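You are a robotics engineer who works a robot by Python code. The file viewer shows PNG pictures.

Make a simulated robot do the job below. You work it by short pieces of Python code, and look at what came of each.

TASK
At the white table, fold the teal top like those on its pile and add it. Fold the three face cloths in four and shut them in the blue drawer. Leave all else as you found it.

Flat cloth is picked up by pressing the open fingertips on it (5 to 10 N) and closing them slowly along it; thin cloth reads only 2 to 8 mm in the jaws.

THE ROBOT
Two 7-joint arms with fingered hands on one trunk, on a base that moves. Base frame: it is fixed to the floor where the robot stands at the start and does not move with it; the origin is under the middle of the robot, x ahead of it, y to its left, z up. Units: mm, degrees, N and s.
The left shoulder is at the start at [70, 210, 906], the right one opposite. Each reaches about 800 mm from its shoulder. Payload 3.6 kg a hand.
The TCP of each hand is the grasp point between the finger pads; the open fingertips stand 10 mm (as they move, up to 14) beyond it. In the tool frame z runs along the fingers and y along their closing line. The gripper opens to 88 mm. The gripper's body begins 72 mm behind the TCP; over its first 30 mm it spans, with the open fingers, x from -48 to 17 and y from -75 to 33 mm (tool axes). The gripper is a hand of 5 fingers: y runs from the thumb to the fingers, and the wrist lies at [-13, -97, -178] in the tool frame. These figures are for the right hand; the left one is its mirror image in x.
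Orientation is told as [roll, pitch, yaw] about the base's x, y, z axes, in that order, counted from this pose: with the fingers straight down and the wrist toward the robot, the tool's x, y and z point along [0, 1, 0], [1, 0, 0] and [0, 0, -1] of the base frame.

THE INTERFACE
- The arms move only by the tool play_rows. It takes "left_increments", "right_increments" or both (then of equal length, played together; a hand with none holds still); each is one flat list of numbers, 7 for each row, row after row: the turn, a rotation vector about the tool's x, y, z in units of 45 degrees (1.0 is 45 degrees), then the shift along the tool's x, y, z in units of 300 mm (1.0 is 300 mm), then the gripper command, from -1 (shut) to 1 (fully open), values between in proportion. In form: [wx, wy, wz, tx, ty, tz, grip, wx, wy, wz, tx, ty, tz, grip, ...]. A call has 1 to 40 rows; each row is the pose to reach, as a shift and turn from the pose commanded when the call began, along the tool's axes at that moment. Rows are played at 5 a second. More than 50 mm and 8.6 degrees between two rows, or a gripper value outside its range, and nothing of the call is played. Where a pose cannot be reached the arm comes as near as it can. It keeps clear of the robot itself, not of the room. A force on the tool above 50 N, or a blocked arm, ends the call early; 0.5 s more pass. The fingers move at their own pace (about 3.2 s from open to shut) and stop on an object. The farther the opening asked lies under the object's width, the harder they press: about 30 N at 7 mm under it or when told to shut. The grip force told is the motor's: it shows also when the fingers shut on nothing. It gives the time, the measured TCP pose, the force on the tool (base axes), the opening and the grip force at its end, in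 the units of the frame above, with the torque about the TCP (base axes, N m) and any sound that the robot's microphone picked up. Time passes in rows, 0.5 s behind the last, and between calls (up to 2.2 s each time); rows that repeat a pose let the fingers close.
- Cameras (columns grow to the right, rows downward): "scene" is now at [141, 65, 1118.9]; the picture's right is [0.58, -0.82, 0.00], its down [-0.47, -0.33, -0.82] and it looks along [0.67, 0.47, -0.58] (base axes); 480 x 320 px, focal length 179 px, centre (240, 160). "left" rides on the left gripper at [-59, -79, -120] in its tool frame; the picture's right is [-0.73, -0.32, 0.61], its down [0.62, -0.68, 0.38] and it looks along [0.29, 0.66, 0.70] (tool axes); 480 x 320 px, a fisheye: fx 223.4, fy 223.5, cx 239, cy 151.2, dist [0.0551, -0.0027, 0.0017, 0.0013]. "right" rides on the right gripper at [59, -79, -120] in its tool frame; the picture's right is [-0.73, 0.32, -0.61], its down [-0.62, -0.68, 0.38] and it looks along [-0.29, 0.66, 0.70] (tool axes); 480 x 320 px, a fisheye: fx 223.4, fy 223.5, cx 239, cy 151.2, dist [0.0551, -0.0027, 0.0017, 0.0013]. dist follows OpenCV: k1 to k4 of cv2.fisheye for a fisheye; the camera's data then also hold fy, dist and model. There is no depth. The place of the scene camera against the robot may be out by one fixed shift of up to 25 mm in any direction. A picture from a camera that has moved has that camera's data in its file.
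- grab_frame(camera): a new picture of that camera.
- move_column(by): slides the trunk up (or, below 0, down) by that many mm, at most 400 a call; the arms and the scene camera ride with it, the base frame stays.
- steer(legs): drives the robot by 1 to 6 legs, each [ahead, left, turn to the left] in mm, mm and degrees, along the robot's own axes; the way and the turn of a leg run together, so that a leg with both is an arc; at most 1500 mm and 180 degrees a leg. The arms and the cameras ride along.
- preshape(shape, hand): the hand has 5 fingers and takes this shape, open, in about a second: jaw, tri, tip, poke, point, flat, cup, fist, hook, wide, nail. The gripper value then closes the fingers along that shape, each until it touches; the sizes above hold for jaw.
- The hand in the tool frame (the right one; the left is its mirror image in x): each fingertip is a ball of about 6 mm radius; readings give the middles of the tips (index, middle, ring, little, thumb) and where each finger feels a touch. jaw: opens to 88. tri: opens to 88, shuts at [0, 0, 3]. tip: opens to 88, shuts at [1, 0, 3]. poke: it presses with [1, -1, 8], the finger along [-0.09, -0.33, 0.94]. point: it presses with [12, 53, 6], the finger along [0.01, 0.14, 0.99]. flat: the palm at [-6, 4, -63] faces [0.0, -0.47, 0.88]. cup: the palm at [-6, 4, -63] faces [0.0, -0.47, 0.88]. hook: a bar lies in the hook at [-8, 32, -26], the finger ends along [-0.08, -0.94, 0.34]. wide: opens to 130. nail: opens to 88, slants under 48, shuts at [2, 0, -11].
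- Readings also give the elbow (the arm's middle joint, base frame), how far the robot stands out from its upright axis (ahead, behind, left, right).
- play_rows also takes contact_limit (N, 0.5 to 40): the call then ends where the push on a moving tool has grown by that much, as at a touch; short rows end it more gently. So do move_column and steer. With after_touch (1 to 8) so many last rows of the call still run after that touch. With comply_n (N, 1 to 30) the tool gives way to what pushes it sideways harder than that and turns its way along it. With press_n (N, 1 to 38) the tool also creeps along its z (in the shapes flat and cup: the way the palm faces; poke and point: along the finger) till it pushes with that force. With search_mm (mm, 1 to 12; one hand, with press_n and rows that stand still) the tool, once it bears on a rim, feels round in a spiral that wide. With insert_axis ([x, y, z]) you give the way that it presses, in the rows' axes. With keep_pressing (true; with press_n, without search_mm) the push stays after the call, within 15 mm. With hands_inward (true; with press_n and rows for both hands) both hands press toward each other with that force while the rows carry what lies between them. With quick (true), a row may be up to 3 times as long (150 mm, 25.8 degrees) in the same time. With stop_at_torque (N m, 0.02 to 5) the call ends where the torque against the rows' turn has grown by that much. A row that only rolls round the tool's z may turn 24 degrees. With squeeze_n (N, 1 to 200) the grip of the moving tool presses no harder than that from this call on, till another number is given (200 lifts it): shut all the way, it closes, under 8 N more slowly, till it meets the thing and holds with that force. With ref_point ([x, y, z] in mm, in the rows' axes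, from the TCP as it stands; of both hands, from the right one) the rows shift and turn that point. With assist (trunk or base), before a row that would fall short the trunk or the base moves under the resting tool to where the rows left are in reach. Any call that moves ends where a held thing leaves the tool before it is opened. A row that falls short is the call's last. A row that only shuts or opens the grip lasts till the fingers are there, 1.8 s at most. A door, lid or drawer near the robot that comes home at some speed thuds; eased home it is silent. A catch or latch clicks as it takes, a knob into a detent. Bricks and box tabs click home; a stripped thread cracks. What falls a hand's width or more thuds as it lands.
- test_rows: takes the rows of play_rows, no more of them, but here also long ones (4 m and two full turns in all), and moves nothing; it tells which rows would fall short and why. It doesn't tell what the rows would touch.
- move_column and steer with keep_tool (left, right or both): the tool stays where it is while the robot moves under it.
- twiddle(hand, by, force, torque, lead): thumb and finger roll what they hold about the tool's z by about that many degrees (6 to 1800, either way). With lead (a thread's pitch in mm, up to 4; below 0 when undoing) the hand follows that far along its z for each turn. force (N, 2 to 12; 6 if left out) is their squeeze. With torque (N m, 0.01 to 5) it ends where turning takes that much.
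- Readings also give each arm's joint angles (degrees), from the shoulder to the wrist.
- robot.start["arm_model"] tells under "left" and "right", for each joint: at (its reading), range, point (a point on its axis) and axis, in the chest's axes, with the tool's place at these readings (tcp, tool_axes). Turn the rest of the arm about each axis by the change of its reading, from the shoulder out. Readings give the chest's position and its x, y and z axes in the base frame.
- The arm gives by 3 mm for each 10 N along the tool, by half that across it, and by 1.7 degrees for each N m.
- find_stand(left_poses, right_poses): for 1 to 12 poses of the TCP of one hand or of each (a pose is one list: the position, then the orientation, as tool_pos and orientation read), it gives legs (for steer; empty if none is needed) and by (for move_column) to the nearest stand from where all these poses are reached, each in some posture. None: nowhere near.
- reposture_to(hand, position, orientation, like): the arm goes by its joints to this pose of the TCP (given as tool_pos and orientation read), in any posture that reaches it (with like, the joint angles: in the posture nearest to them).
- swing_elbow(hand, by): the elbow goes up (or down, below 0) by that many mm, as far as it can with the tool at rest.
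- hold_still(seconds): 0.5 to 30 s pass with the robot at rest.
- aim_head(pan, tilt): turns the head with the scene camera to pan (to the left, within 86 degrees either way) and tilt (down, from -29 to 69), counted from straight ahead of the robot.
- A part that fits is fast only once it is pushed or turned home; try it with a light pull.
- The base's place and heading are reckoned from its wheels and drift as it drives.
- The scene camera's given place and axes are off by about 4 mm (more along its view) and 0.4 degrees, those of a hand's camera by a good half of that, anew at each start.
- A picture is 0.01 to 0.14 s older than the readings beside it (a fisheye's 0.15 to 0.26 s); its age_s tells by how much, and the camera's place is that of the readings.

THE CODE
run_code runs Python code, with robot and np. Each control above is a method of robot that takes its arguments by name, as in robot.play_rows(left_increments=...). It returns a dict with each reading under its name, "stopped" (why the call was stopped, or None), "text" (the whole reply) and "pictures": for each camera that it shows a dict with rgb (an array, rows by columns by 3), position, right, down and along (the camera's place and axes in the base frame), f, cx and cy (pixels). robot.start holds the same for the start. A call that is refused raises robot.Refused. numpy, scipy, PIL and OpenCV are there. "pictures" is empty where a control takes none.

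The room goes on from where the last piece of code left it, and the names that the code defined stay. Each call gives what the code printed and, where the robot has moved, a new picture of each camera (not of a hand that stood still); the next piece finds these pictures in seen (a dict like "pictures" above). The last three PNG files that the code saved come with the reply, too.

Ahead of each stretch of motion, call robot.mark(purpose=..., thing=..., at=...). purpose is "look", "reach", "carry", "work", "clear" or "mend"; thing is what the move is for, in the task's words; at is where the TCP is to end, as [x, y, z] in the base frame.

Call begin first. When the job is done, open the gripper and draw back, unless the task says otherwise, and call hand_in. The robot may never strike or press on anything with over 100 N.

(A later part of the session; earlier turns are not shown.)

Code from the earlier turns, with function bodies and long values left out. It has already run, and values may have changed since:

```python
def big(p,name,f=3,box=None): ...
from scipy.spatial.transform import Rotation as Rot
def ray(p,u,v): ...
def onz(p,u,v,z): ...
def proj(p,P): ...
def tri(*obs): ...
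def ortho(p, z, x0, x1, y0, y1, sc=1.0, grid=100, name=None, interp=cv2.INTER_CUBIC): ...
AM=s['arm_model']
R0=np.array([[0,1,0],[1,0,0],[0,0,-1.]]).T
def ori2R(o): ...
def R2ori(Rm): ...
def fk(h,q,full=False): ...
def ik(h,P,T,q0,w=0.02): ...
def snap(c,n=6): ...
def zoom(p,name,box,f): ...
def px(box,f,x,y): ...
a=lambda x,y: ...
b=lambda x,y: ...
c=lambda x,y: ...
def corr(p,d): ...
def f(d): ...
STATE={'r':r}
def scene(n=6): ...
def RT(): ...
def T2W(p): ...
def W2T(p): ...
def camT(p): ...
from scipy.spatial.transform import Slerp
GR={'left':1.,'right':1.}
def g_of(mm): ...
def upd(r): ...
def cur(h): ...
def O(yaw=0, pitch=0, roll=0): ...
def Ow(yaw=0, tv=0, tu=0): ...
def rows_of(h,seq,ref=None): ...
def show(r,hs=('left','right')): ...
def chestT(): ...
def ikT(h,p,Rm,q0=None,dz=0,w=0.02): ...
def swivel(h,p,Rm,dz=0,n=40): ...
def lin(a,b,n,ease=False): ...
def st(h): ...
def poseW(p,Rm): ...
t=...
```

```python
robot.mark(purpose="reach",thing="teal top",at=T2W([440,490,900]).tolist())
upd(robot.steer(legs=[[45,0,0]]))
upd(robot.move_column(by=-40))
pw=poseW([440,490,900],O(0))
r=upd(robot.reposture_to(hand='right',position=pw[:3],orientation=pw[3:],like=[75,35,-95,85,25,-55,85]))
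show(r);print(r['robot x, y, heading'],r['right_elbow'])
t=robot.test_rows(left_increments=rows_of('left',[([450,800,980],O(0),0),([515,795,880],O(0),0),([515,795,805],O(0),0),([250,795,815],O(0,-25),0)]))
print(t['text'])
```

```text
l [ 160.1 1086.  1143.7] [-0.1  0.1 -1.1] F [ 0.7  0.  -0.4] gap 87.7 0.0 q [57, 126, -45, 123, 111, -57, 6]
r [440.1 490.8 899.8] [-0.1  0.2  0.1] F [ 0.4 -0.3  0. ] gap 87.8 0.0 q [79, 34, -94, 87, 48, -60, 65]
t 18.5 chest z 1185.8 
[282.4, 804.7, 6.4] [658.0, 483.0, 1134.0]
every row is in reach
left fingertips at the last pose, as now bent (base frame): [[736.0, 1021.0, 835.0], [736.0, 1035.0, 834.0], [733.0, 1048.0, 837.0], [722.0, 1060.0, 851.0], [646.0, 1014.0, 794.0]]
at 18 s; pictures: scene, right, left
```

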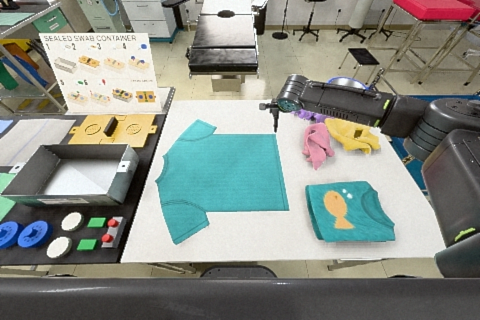

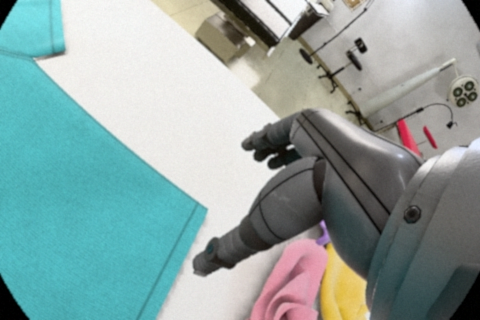

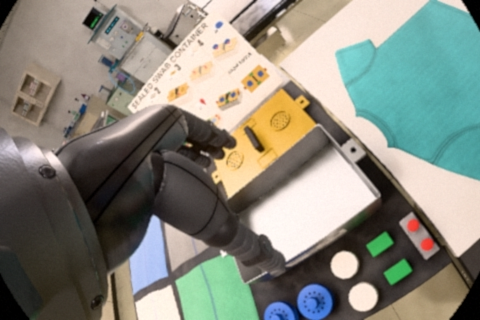

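```python
from scipy.interpolate import PchipInterpolator, CubicSpline
def curve(h,wps,ts,start=None):
    a=start if start is not None else st(h)
    pts=[a]+list(wps);ts=np.asarray(ts,float)
    P=np.array([np.asarray(p[0],float) for p in pts]);G=np.array([p[2] for p in pts])
    fp=PchipInterpolator(ts,P) if len(pts)>2 else (lambda t:P[0]+np.multiply.outer(t,P[1]-P[0]))
    sl=Slerp(ts,Rot.from_matrix([p[1] for p in pts]))
    return lambda t:(fp(t),sl(t).as_matrix(),float(np.interp(t,ts,G)))
def plan(left=None,right=None,step=38,astep=7,ease=0.6,nmin=2,start={}):
    H={h:w for h,w in (('left',left),('right',right)) if w}
    m=len(next(iter(H.values())));seg=np.zeros(m)
    for h,w in H.items():
        assert len(w)==m
        pts=[start.get(h) or st(h)]+list(w)
        for i in range(m):
            d=np.linalg.norm(np.asarray(pts[i+1][0],float)-pts[i][0])/step
            an=np.degrees(Rot.from_matrix(pts[i][1].T@pts[i+1][1]).magnitude())/astep
            seg[i]=max(seg[i],d,an,0.3)
    ts=np.r_[0,np.cumsum(seg)]/seg.sum()
    C={h:curve(h,w,ts,start.get(h)) for h,w in H.items()}
    n=max(nmin,int(np.ceil(seg.sum())))
    while True:
        t=np.arange(0,n+1)/n;t=np.clip((1-ease)*t+ease*t*t*(3-2*t),0,1)
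        Q={h:[C[h](x) for x in t] for h in H};ok=True
        for h in H:
            for a_,b_ in zip(Q[h][:-1],Q[h][1:]):
                if np.linalg.norm(a_[0]-b_[0])>min(48,step*1.3) or np.degrees(Rot.from_matrix(a_[1].T@b_[1]).magnitude())>8.2: ok=False
        if ok: break
        n+=1
    return {h:Q[h][1:] for h in H}
def play(Q,test=False,quiet=False,**kw):
    n=len(next(iter(Q.values())))
    if test:
        k=max(1,int(np.ceil(n/38)))
        t=robot.test_rows(**{h+'_increments':rows_of(h,q[k-1::k]+([q[-1]] if k>1 else [])) for h,q in Q.items()})
        tx=[l for l in t['text'].split('\n') if 'fingertips at' not in l];print('TEST',n,tx);return 'every row is in reach' in t['text'] and 'short' not in t['text']
    for i in range(0,n,40):
        r=upd(robot.play_rows(**{h+'_increments':rows_of(h,q[i:i+40]) for h,q in Q.items()},**kw))
        for h,q in Q.items(): GR[h]=q[i:i+40][-1][2]
        if r['stopped']: break
    if not quiet: show(r,Q.keys())
    return r
def go(left=None,right=None,step=38,astep=7,ease=0.6,nmin=2,check=True,**kw):
    Q=plan(left,right,step,astep,ease,nmin)
    if check and not play(Q,test=True): raise RuntimeError('not in reach')
    return play(Q,**kw)
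def mark(purpose,thing,p): robot.mark(purpose=purpose,thing=thing,at=[float(x) for x in T2W(p)])
mark('reach','teal top',[515,795,850])
go(left=[([380,880,1010],O(0),g_of(65)),([512,795,860],O(0),g_of(50))],right=[([440,490,885],O(0),g_of(55)),([440,490,860],O(0),g_of(34))])
print(STATE['r']['left_fingertips'],STATE['r']['right_fingertips'])
def cams(which=('scene','left','right'),n=4):
    return {c:camT(scene(n) if c=='scene' else snap(c,n)) for c in which}
C=cams()
ortho(C['left'],804,380,640,660,920,3,grid=20,name='a.png');ortho(C['right'],804,340,600,380,640,3,grid=20,name='b.png');ortho(C['scene'],804,-50,750,-50,1100,1.1,grid=50,name='c.png');
```

```text
TEST 15 ['every row is in reach']
l [512.  794.4 861. ] [ 0.   0.  -0.1] F [ 0.1 -0.2  0.1] gap 49.9 0.0 q [68, 28, -78, 63, 46, -54, 45]
r [440.2 488.8 860.1] [ 0.  -0.2  0.1] F [0.2 0.2 0. ] gap 34.2 0.0 q [75, 33, -95, 85, 44, -57, 67]
t 23.0 chest z 1185.7 left joints allow a turn about the tool's z of: [60.0, -60.0] | right joints allow a turn about the tool's z of: [90.0, -90.0]
[[-5.0, 31.3, 3.2], [8.6, 31.2, 3.6], [22.7, 31.3, 0.0], [35.0, 30.1, -8.9], [0.2, -30.5, 2.8]] [[5.5, 23.3, 3.0], [-8.5, 21.7, 3.6], [-23.1, 24.1, 0.1], [-36.4, 25.1, -9.5], [-0.2, -23.7, 2.0]]
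at 23 s; pictures: scene, right, left, a.png, b.png, c.png
```

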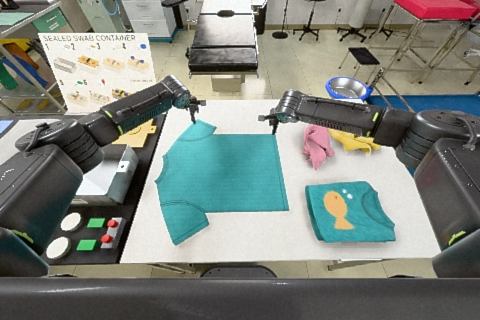

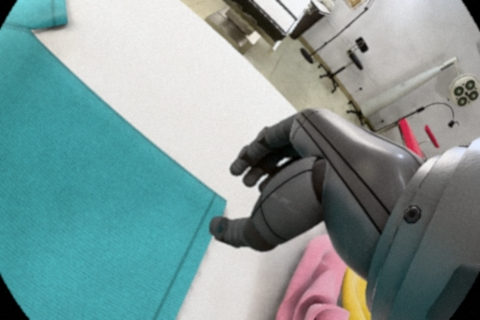

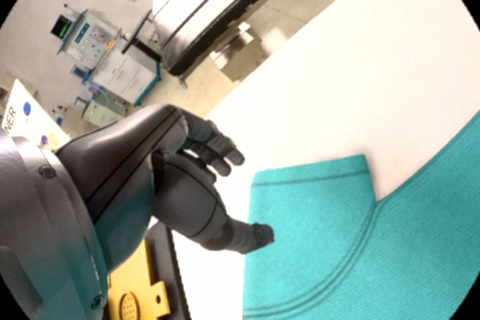

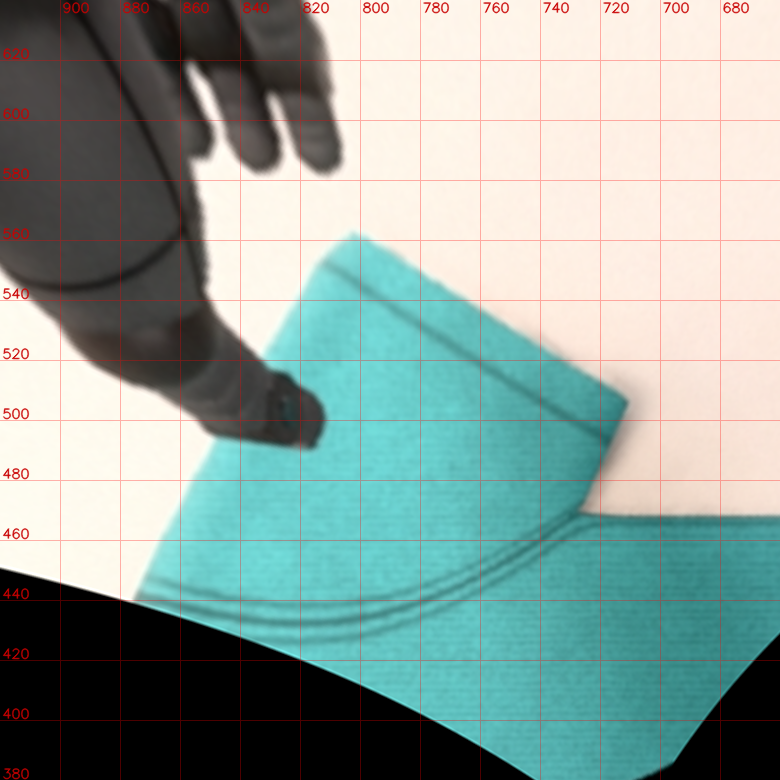

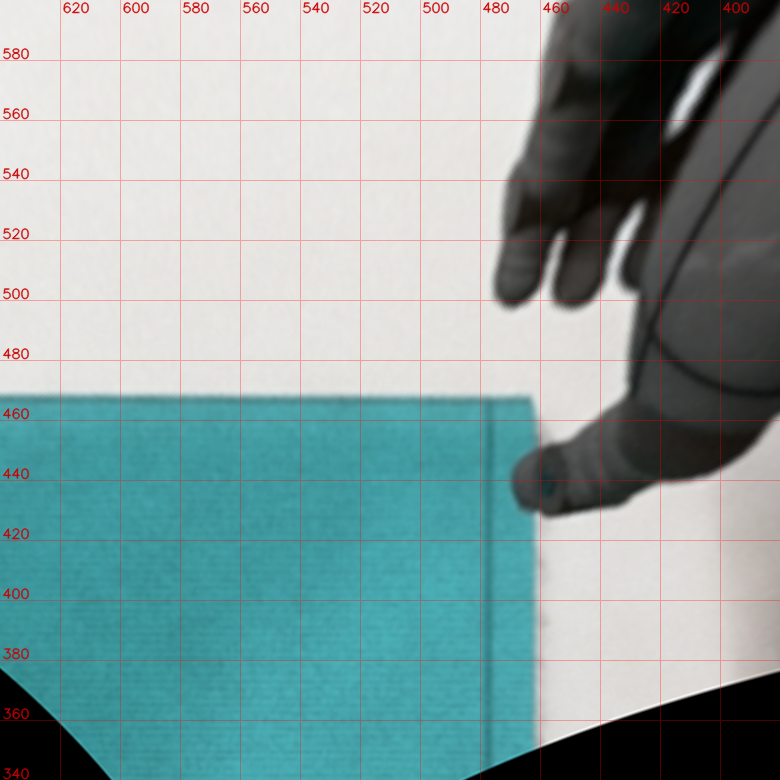

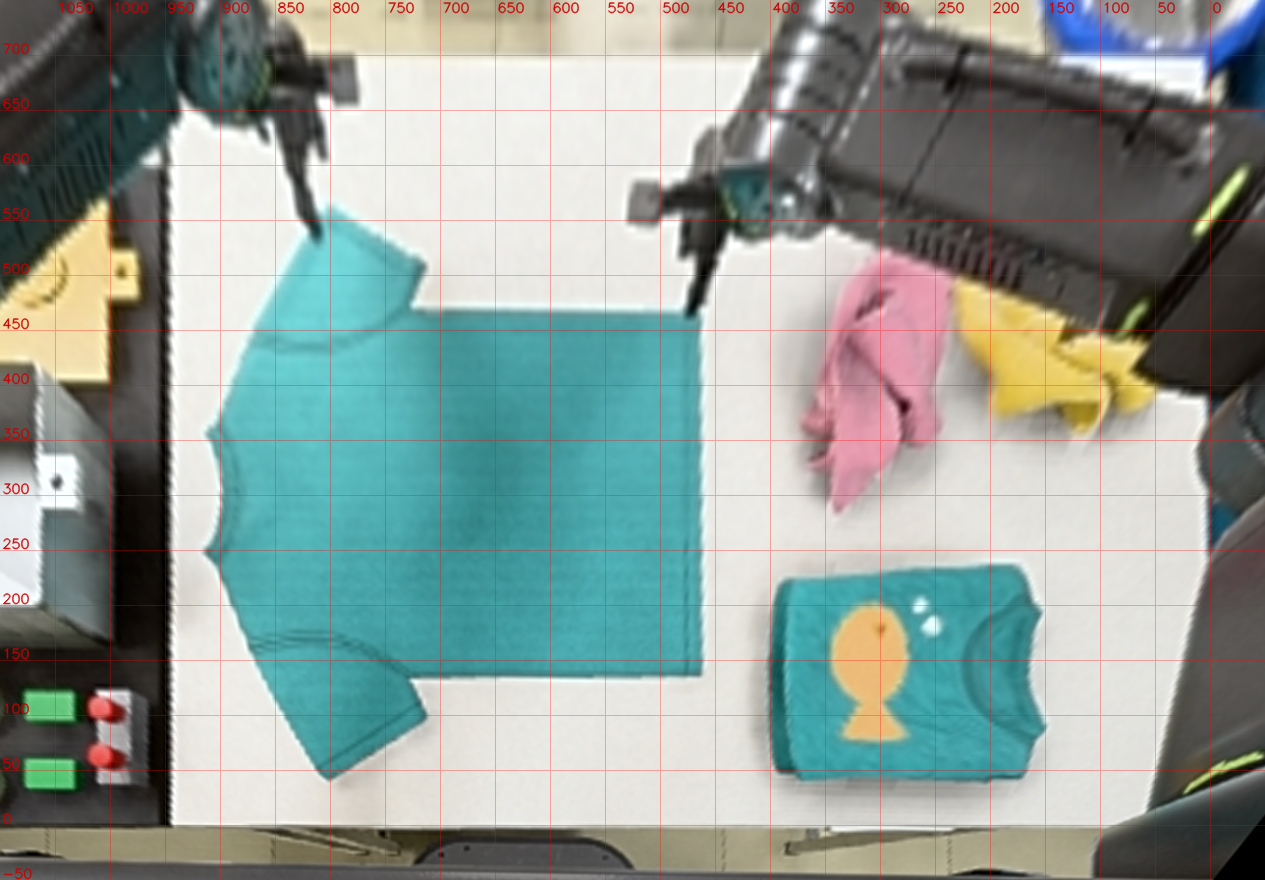

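```python
mark('reach','teal top',[514,795,812])
go(left=[([514,795,817],O(0),g_of(50))],right=[([439,490,817],O(0),g_of(32))],step=20,check=False)
def gap_of(g): return (g+1)*44
def pinch(shift,press=7,nw=5,dg=5,extra=4):
    # shift: per hand, share of the half closing by which the TCP moves along its y (+1: fingers stand still, -1: thumb stands still)
    n=int(max(np.ceil((gap_of(GR[h])-13)/dg) for h in shift));kw={}
    for h,sf in shift.items():
        g0=gap_of(GR[h]);rows=[[0,0,0,0,0,0,GR[h]]]*nw
        for i in range(1,n+1):
            g=g0+(13-g0)*i/n;rows.append([0,0,0,0,sf*(g0-g)/2/300,0,g_of(g)])
        for i in range(extra): rows.append([0,0,0,0,sf*(g0-(8 if i==0 else 4))/2/300,0,-1])
        kw[h+'_increments']=[float(x) for r_ in rows for x in r_];GR[h]=-1.
    r=upd(robot.play_rows(press_n=press,**kw));show(r,shift.keys())
    for h in shift: print(r[h+'_fingertips'])
    return r
mark('work','teal top',[492,795,812])
r=pinch({'left':-1,'right':-1})
C=cams()
zoom(C['left'],'a.png',(140,100,400,300),4);zoom(C['right'],'b.png',(100,100,360,300),4);
```

```text
l [513.3 795.2 816.8] [ 0.   0.  -0.1] F [ 1.1  0.2 -0.7] gap 49.9 0.0 q [64, 24, -78, 56, 44, -48, 44]
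r [439.2 489.8 816.7] [ 0.   0.  -0.4] F [ 0.4 -0.2  0.1] gap 32.4 0.1 q [70, 31, -95, 80, 40, -53, 68]
t 24.4 chest z 1185.7 left joints allow a turn about the tool's z of: [40.0, -50.0] | right joints allow a turn about the tool's z of: [80.0, -30.0]
STOPPED: stopped in row 17 (left hand): the held thing left the tool; the commanded pose is now the measured one
l [492.1 794.8 811.9] [-0.2 -0.4 -0.1] F [-0.5  0.6  6.9] gap 0.0 0.0 q [62, 28, -77, 64, 40, -50, 49]
r [425.7 490.1 810.5] [ 0.2 -0.4 -0.4] F [-0.3  0.7  2.2] gap 6.5 29.7 q [69, 32, -95, 83, 37, -54, 71]
t 28.4 chest z 1185.6 left_mean force: [1.8, 1.06, 6.2] | right_mean force: [1.37, -0.31, 7.71] | left joints allow a turn about the tool's z of: [60.0, -70.0] | right joints allow a turn about the tool's z of: [90.0, -30.0] | stopped in row 17 (left hand): the held thing left the tool; the commanded pose is now the measured one
[[-6.0, 6.3, 3.8], [10.4, 5.3, 3.1], [22.7, 2.2, -0.3], [35.9, 2.1, -9.7], [0.5, 4.4, -0.5]]
[[4.1, 10.7, 3.5], [-8.6, 9.3, 1.7], [-23.0, 5.4, -0.2], [-35.7, 6.7, -9.9], [0.5, -0.8, -0.1]]
at 30 s; pictures: scene, right, left, a.png, b.png
```

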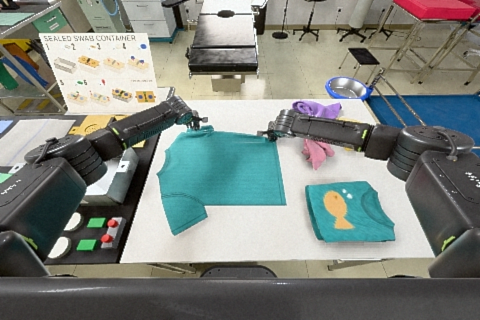

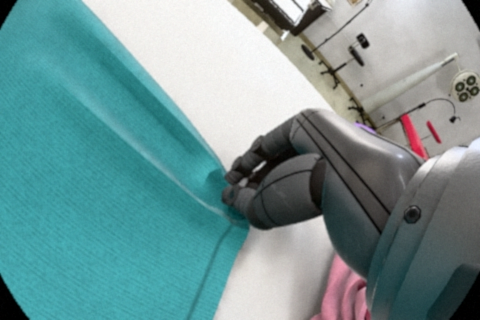

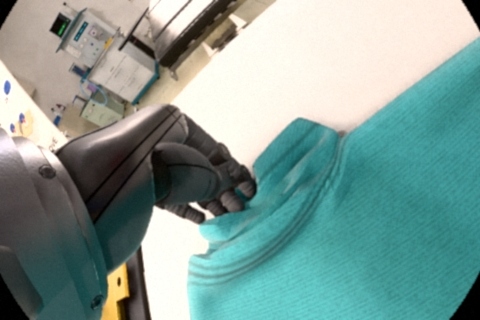

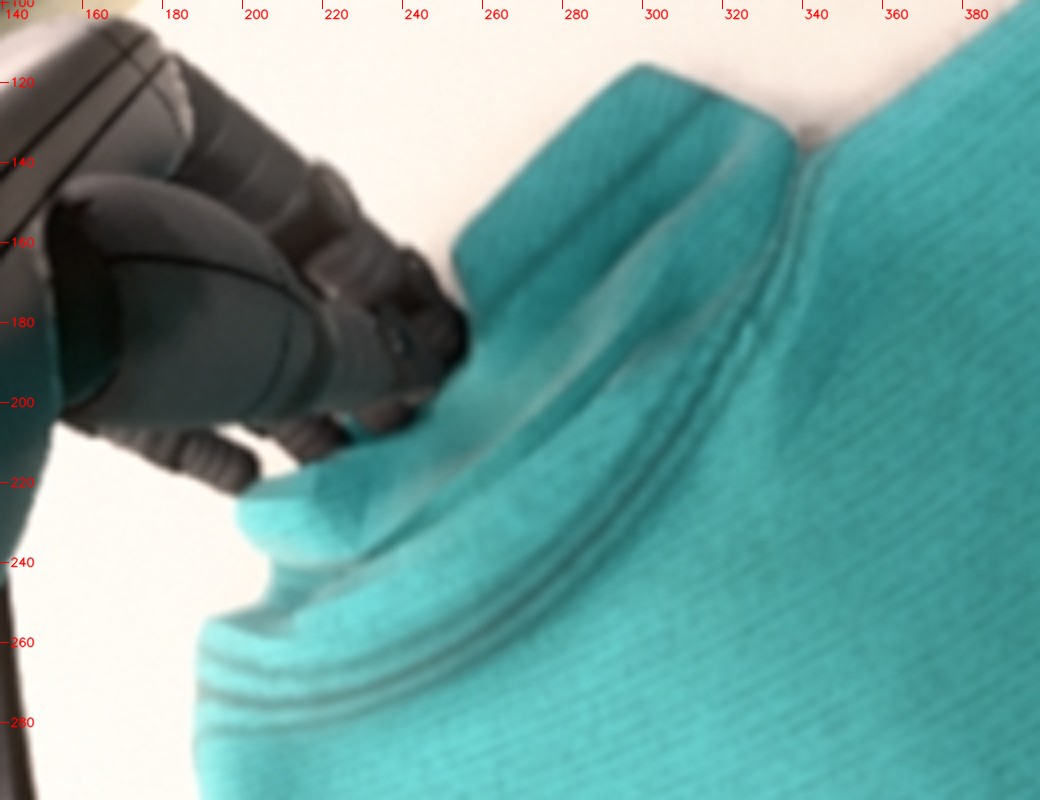

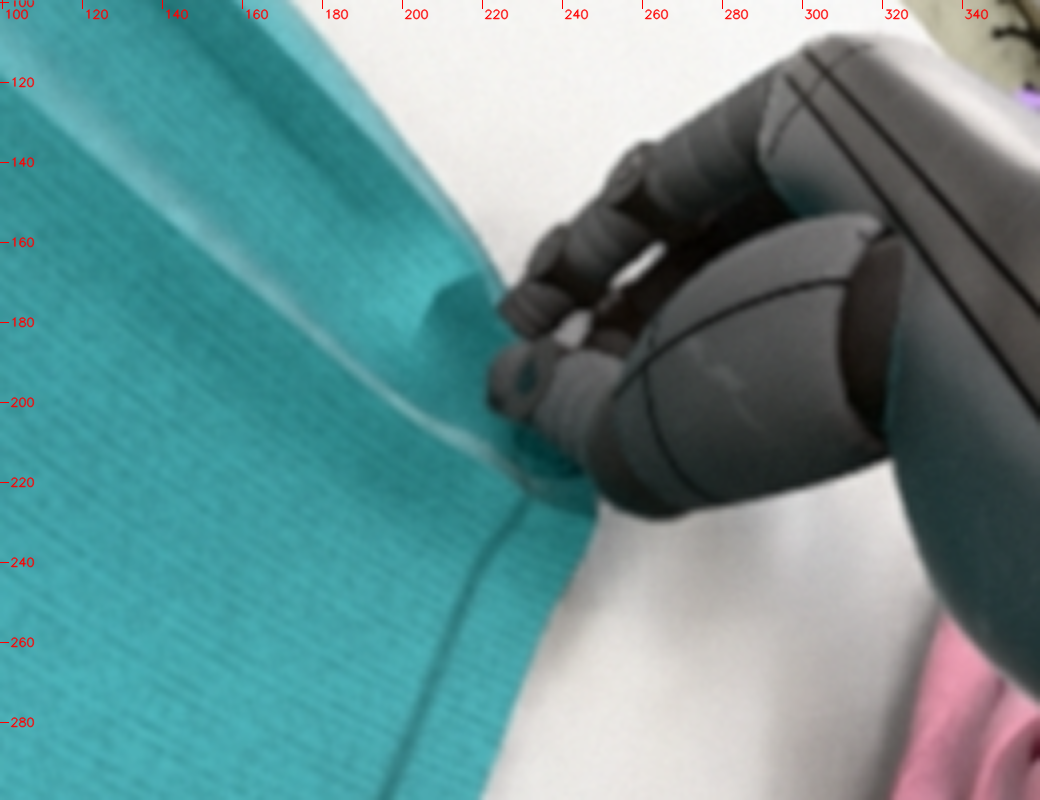

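```python
ortho(C['scene'],804,-50,750,300,1000,1.5,grid=50,name='c.png');
ortho(C['left'],804,380,640,660,920,3,grid=20,name='a.png');ortho(C['right'],804,300,560,400,720,3,grid=20,name='b.png');
print(r['text'])
```

```text
time_s: 28.4
left_tool_pos: [931.2, 1052.3, 811.9]
left_orientation: [-0.2, -0.4, 7.6]
left_wrist_force: [-0.6, 0.5, 6.9]
left_mean force: [1.8, 1.06, 6.2]
left_moment: [-0.03, 0.03, -0.04]
left_finger_gap: 0.0
left_finger_force: 0.0
left_shape: jaw
left_fingertips: [[-6.0, 6.3, 3.8], [10.4, 5.3, 3.1], [22.7, 2.2, -0.3], [35.9, 2.1, -9.7], [0.5, 4.4, -0.5]]
left_joint angles: [62.2, 28.1, -77.4, 64.1, 40.4, -50.3, 49.4]
left_elbow: [569.0, 1166.0, 1059.0]
right_tool_pos: [906.1, 741.5, 810.5]
right_orientation: [0.2, -0.4, 7.3]
right_wrist_force: [-0.4, 0.7, 2.2]
right_mean force: [1.37, -0.31, 7.71]
right_moment: [0.01, -0.1, 0.0]
right_finger_gap: 6.5
right_finger_force: 29.7
right_shape: jaw
right_fingertips: [[4.1, 10.7, 3.5], [-8.6, 9.3, 1.7], [-23.0, 5.4, -0.2], [-35.7, 6.7, -9.9], [0.5, -0.8, -0.1]]
right_joint angles: [68.9, 32.3, -94.6, 82.8, 36.7, -53.7, 70.6]
right_elbow: [648.0, 491.0, 1085.0]
left joints allow a turn about the tool's z of: [60.0, -70.0]
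right joints allow a turn about the tool's z of: [90.0, -30.0]
trunk travel left (down, up): [-722.0, 218.0]
robot x, y, heading: [282.3, 804.7, 6.4]
stands out: [710.0, 270.0, 400.0, 420.0]
chest position: [287.1, 801.2, 1185.6]
chest axes: [[0.9935, 0.114, -0.0019], [-0.114, 0.9935, 0.0001], [0.0019, 0.0001, 1.0]]
head pan, tilt: [-0.1, 54.9]
stopped in row 17 (left hand): the held thing left the tool; the commanded pose is now the measured one
at 30 s; pictures: c.png, a.png, b.png
```

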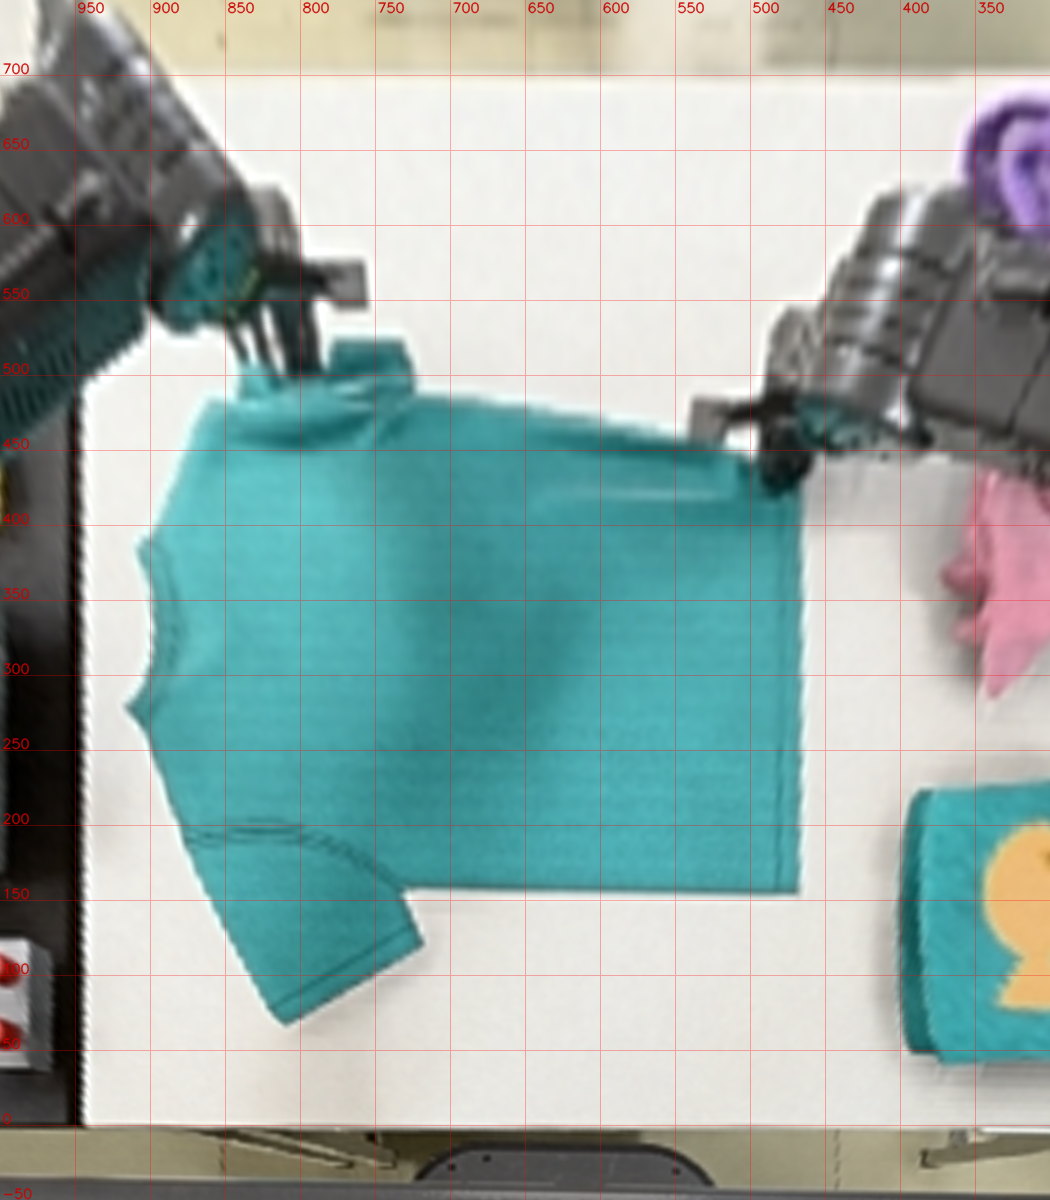

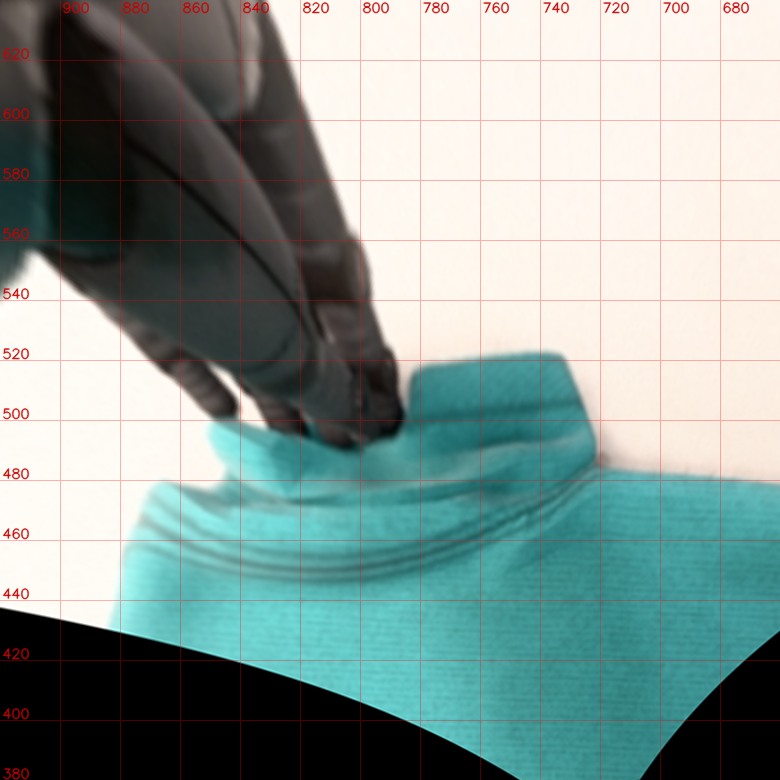

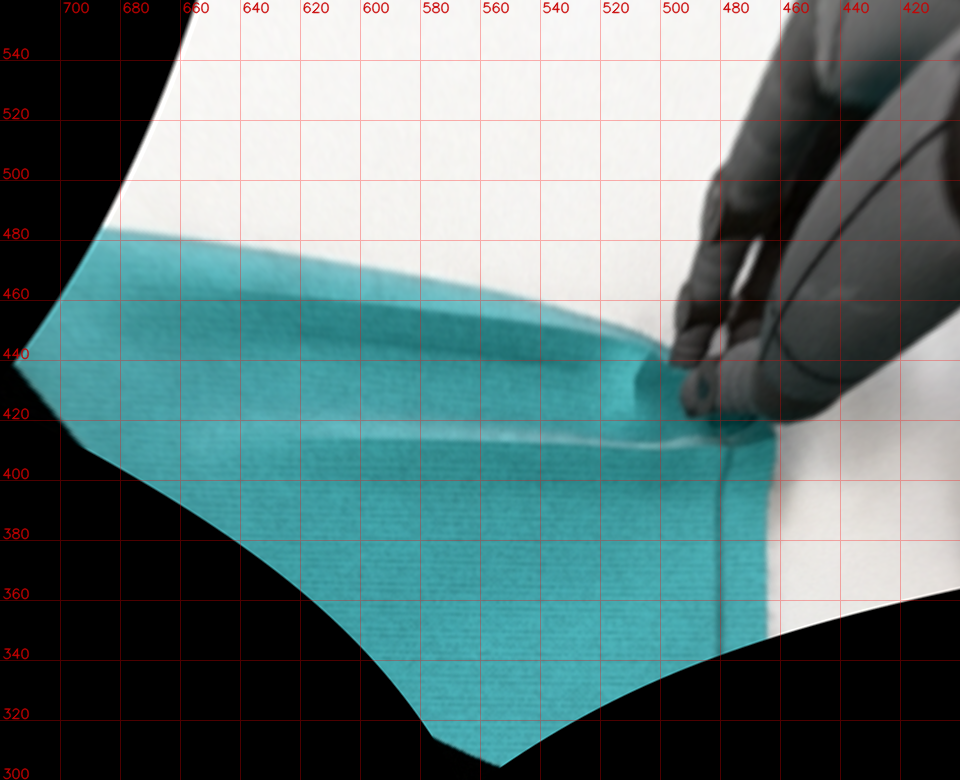

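```python
C=cams(n=10)
zoom(C['right'],'b.png',(180,140,280,240),10);zoom(C['left'],'a.png',(180,140,300,260),9);zoom(C['scene'],'c.png',(160,100,300,170),10);
```

```text
at 34 s; pictures: b.png, a.png, c.png
```

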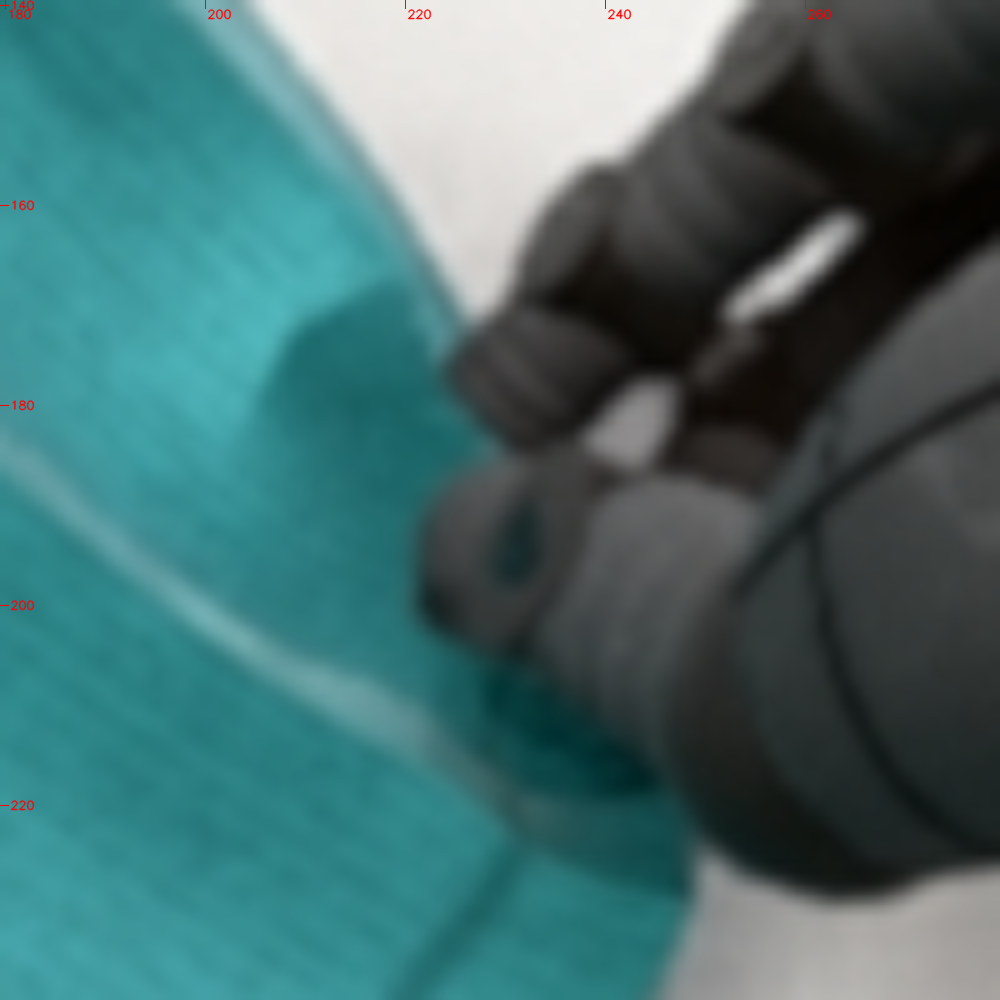

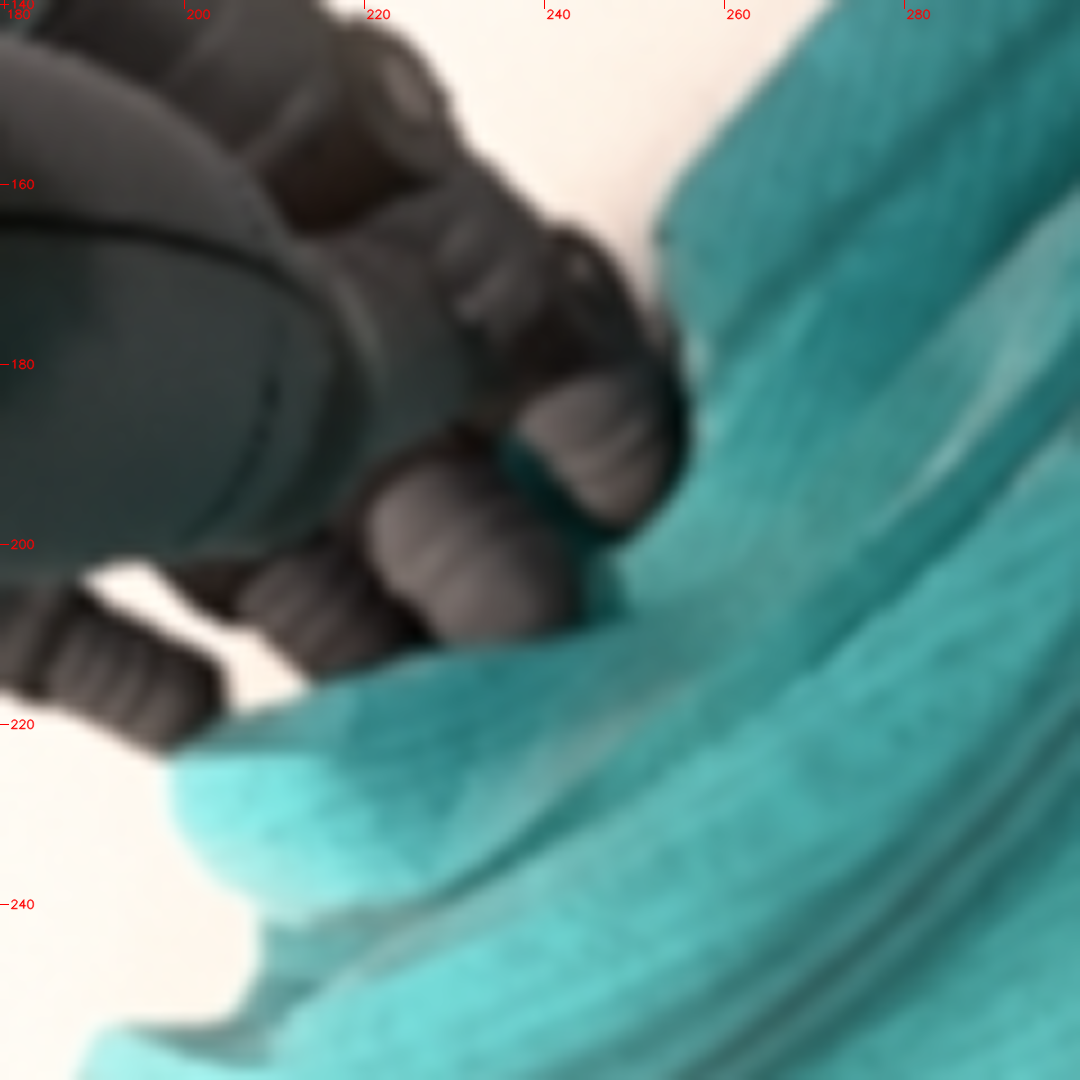

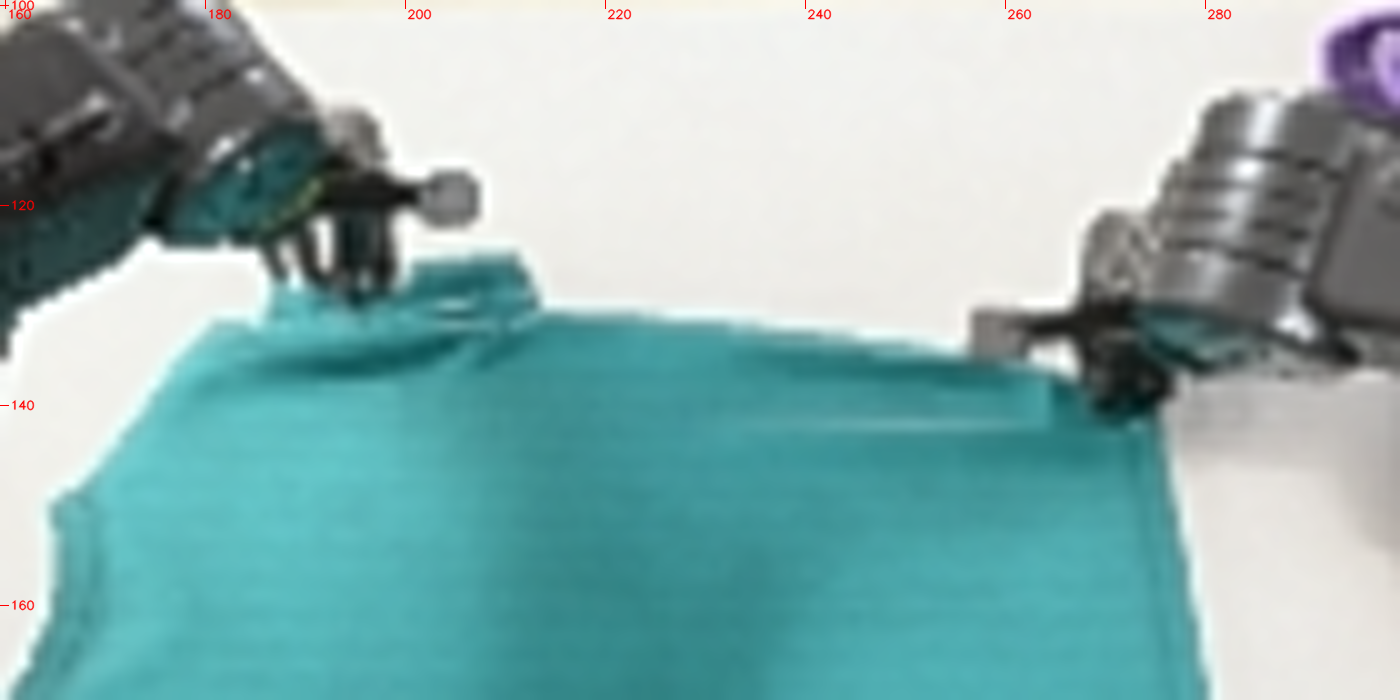

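```python
r=upd(robot.hold_still(seconds=0.5));print(r['text'])
```

```text
time_s: 36.5
left_tool_pos: [930.8, 1052.9, 810.4]
left_orientation: [-0.1, -0.3, 7.7]
left_wrist_force: [1.0, 0.5, 2.3]
left_mean force: [0.84, 0.43, 2.17]
left_moment: [-0.05, 0.02, -0.01]
left_finger_gap: 0.0
left_finger_force: 29.3
left_shape: jaw
left_fingertips: [[-5.5, -1.1, 1.9], [8.6, -4.6, -0.5], [23.0, -1.4, 0.0], [35.6, 0.2, -9.6], [0.8, 16.6, -4.9]]
left_joint angles: [62.0, 28.2, -77.4, 64.3, 40.3, -50.3, 49.4]
left_elbow: [569.0, 1166.0, 1058.0]
right_tool_pos: [906.2, 741.3, 811.2]
right_orientation: [0.2, -0.4, 7.2]
right_wrist_force: [0.4, -0.5, 3.2]
right_mean force: [0.39, -0.31, 3.27]
right_moment: [0.0, -0.01, 0.03]
right_finger_gap: 2.9
right_finger_force: 30.1
right_shape: jaw
right_fingertips: [[5.3, 11.1, 3.8], [-10.4, 6.4, 1.9], [-22.9, 3.4, 0.2], [-35.8, 5.6, -10.0], [1.8, -0.5, 0.0]]
right_joint angles: [69.0, 32.5, -94.6, 83.1, 36.6, -54.0, 70.7]
right_elbow: [648.0, 490.0, 1085.0]
trunk travel left (down, up): [-722.0, 218.0]
robot x, y, heading: [282.4, 804.7, 6.4]
stands out: [710.0, 270.0, 400.0, 420.0]
chest position: [288.0, 801.3, 1185.7]
chest axes: [[0.9935, 0.1139, -0.0027], [-0.1139, 0.9935, 0.0001], [0.0027, 0.0002, 1.0]]
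head pan, tilt: [-0.1, 54.9]
at 37 s; pictures: scene
```

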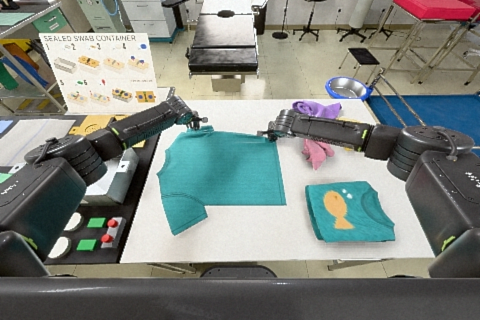

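```python
mark('mend','teal top',[492,795,836])
pl,Rl=cur('left');pr,Rr=cur('right')
r=go(left=[(pl+[0,0,25],O(0),-1)],right=[(pr+[-3,0,22],O(0),-1)],step=9,check=False)
print(r['left_fingertips'],r['right_fingertips'])
C=cams()
zoom(C['left'],'a.png',(140,100,400,300),4);zoom(C['right'],'b.png',(100,100,360,300),4);
```

```text
l [492.2 795.  834.2] [-0.1 -0.3 -0.1] F [ 0.9 -0.3 -0.7] gap 0.0 27.4 q [64, 30, -76, 68, 41, -54, 49]
r [423.1 490.3 831.4] [-0.3  0.2 -0.1] F [ 0.   0.2 -0.2] gap 2.5 30.0 q [71, 34, -94, 86, 39, -57, 69]
t 37.8 chest z 1185.7 left joints allow a turn about the tool's z of: [60.0, -70.0] | right joints allow a turn about the tool's z of: [90.0, -40.0]
[[-5.5, -1.1, 1.9], [8.6, -4.6, -0.5], [23.0, -1.4, 0.0], [35.6, 0.2, -9.6], [0.8, 16.6, -4.9]] [[6.0, 10.3, 4.3], [-8.8, 6.1, 2.0], [-23.3, 2.8, 0.6], [-36.2, 4.4, -10.2], [3.1, 0.3, 0.5]]
at 39 s; pictures: scene, right, left, a.png, b.png
```

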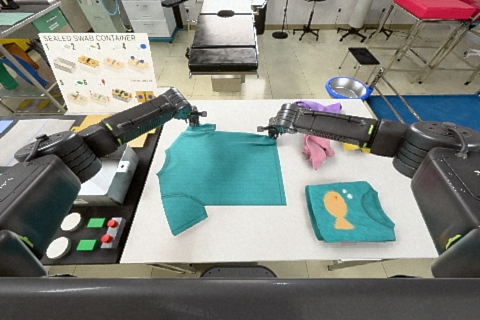

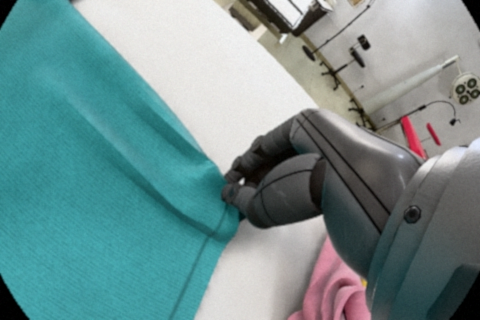

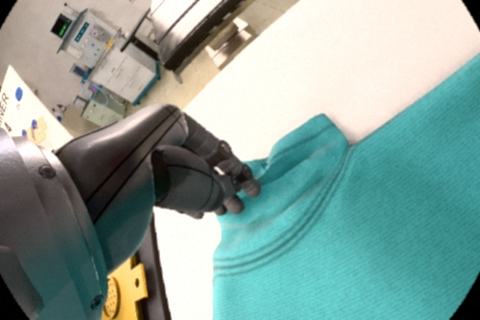

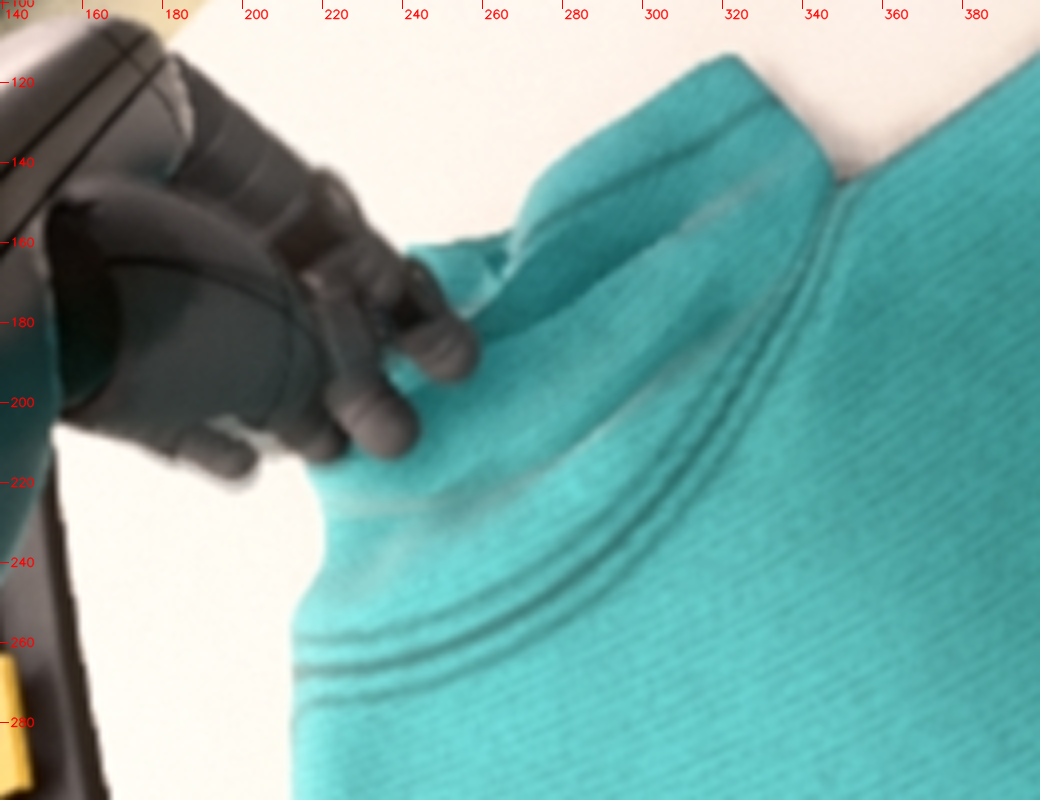

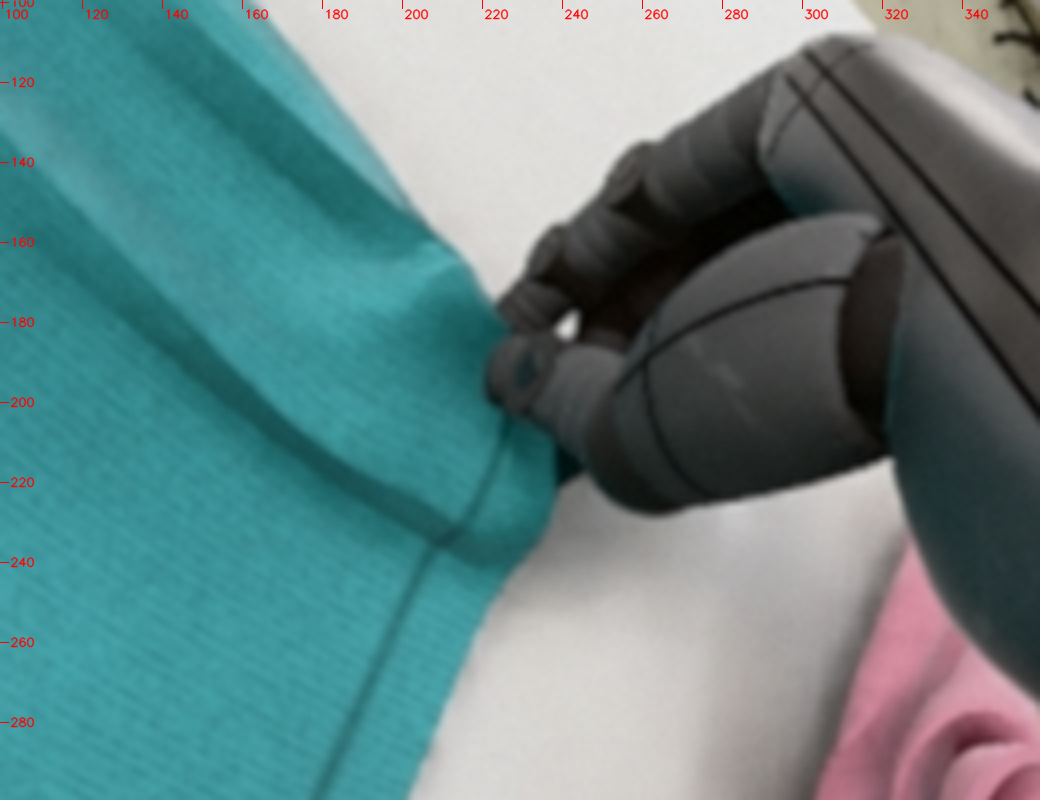

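```python
zoom(C['scene'],'c.png',(160,100,300,170),10);
ortho(C['left'],804,380,640,660,920,3,grid=20,name='a.png');zoom(C['left'],'b.png',(200,130,300,230),10);
```

```text
at 39 s; pictures: c.png, a.png, b.png
```

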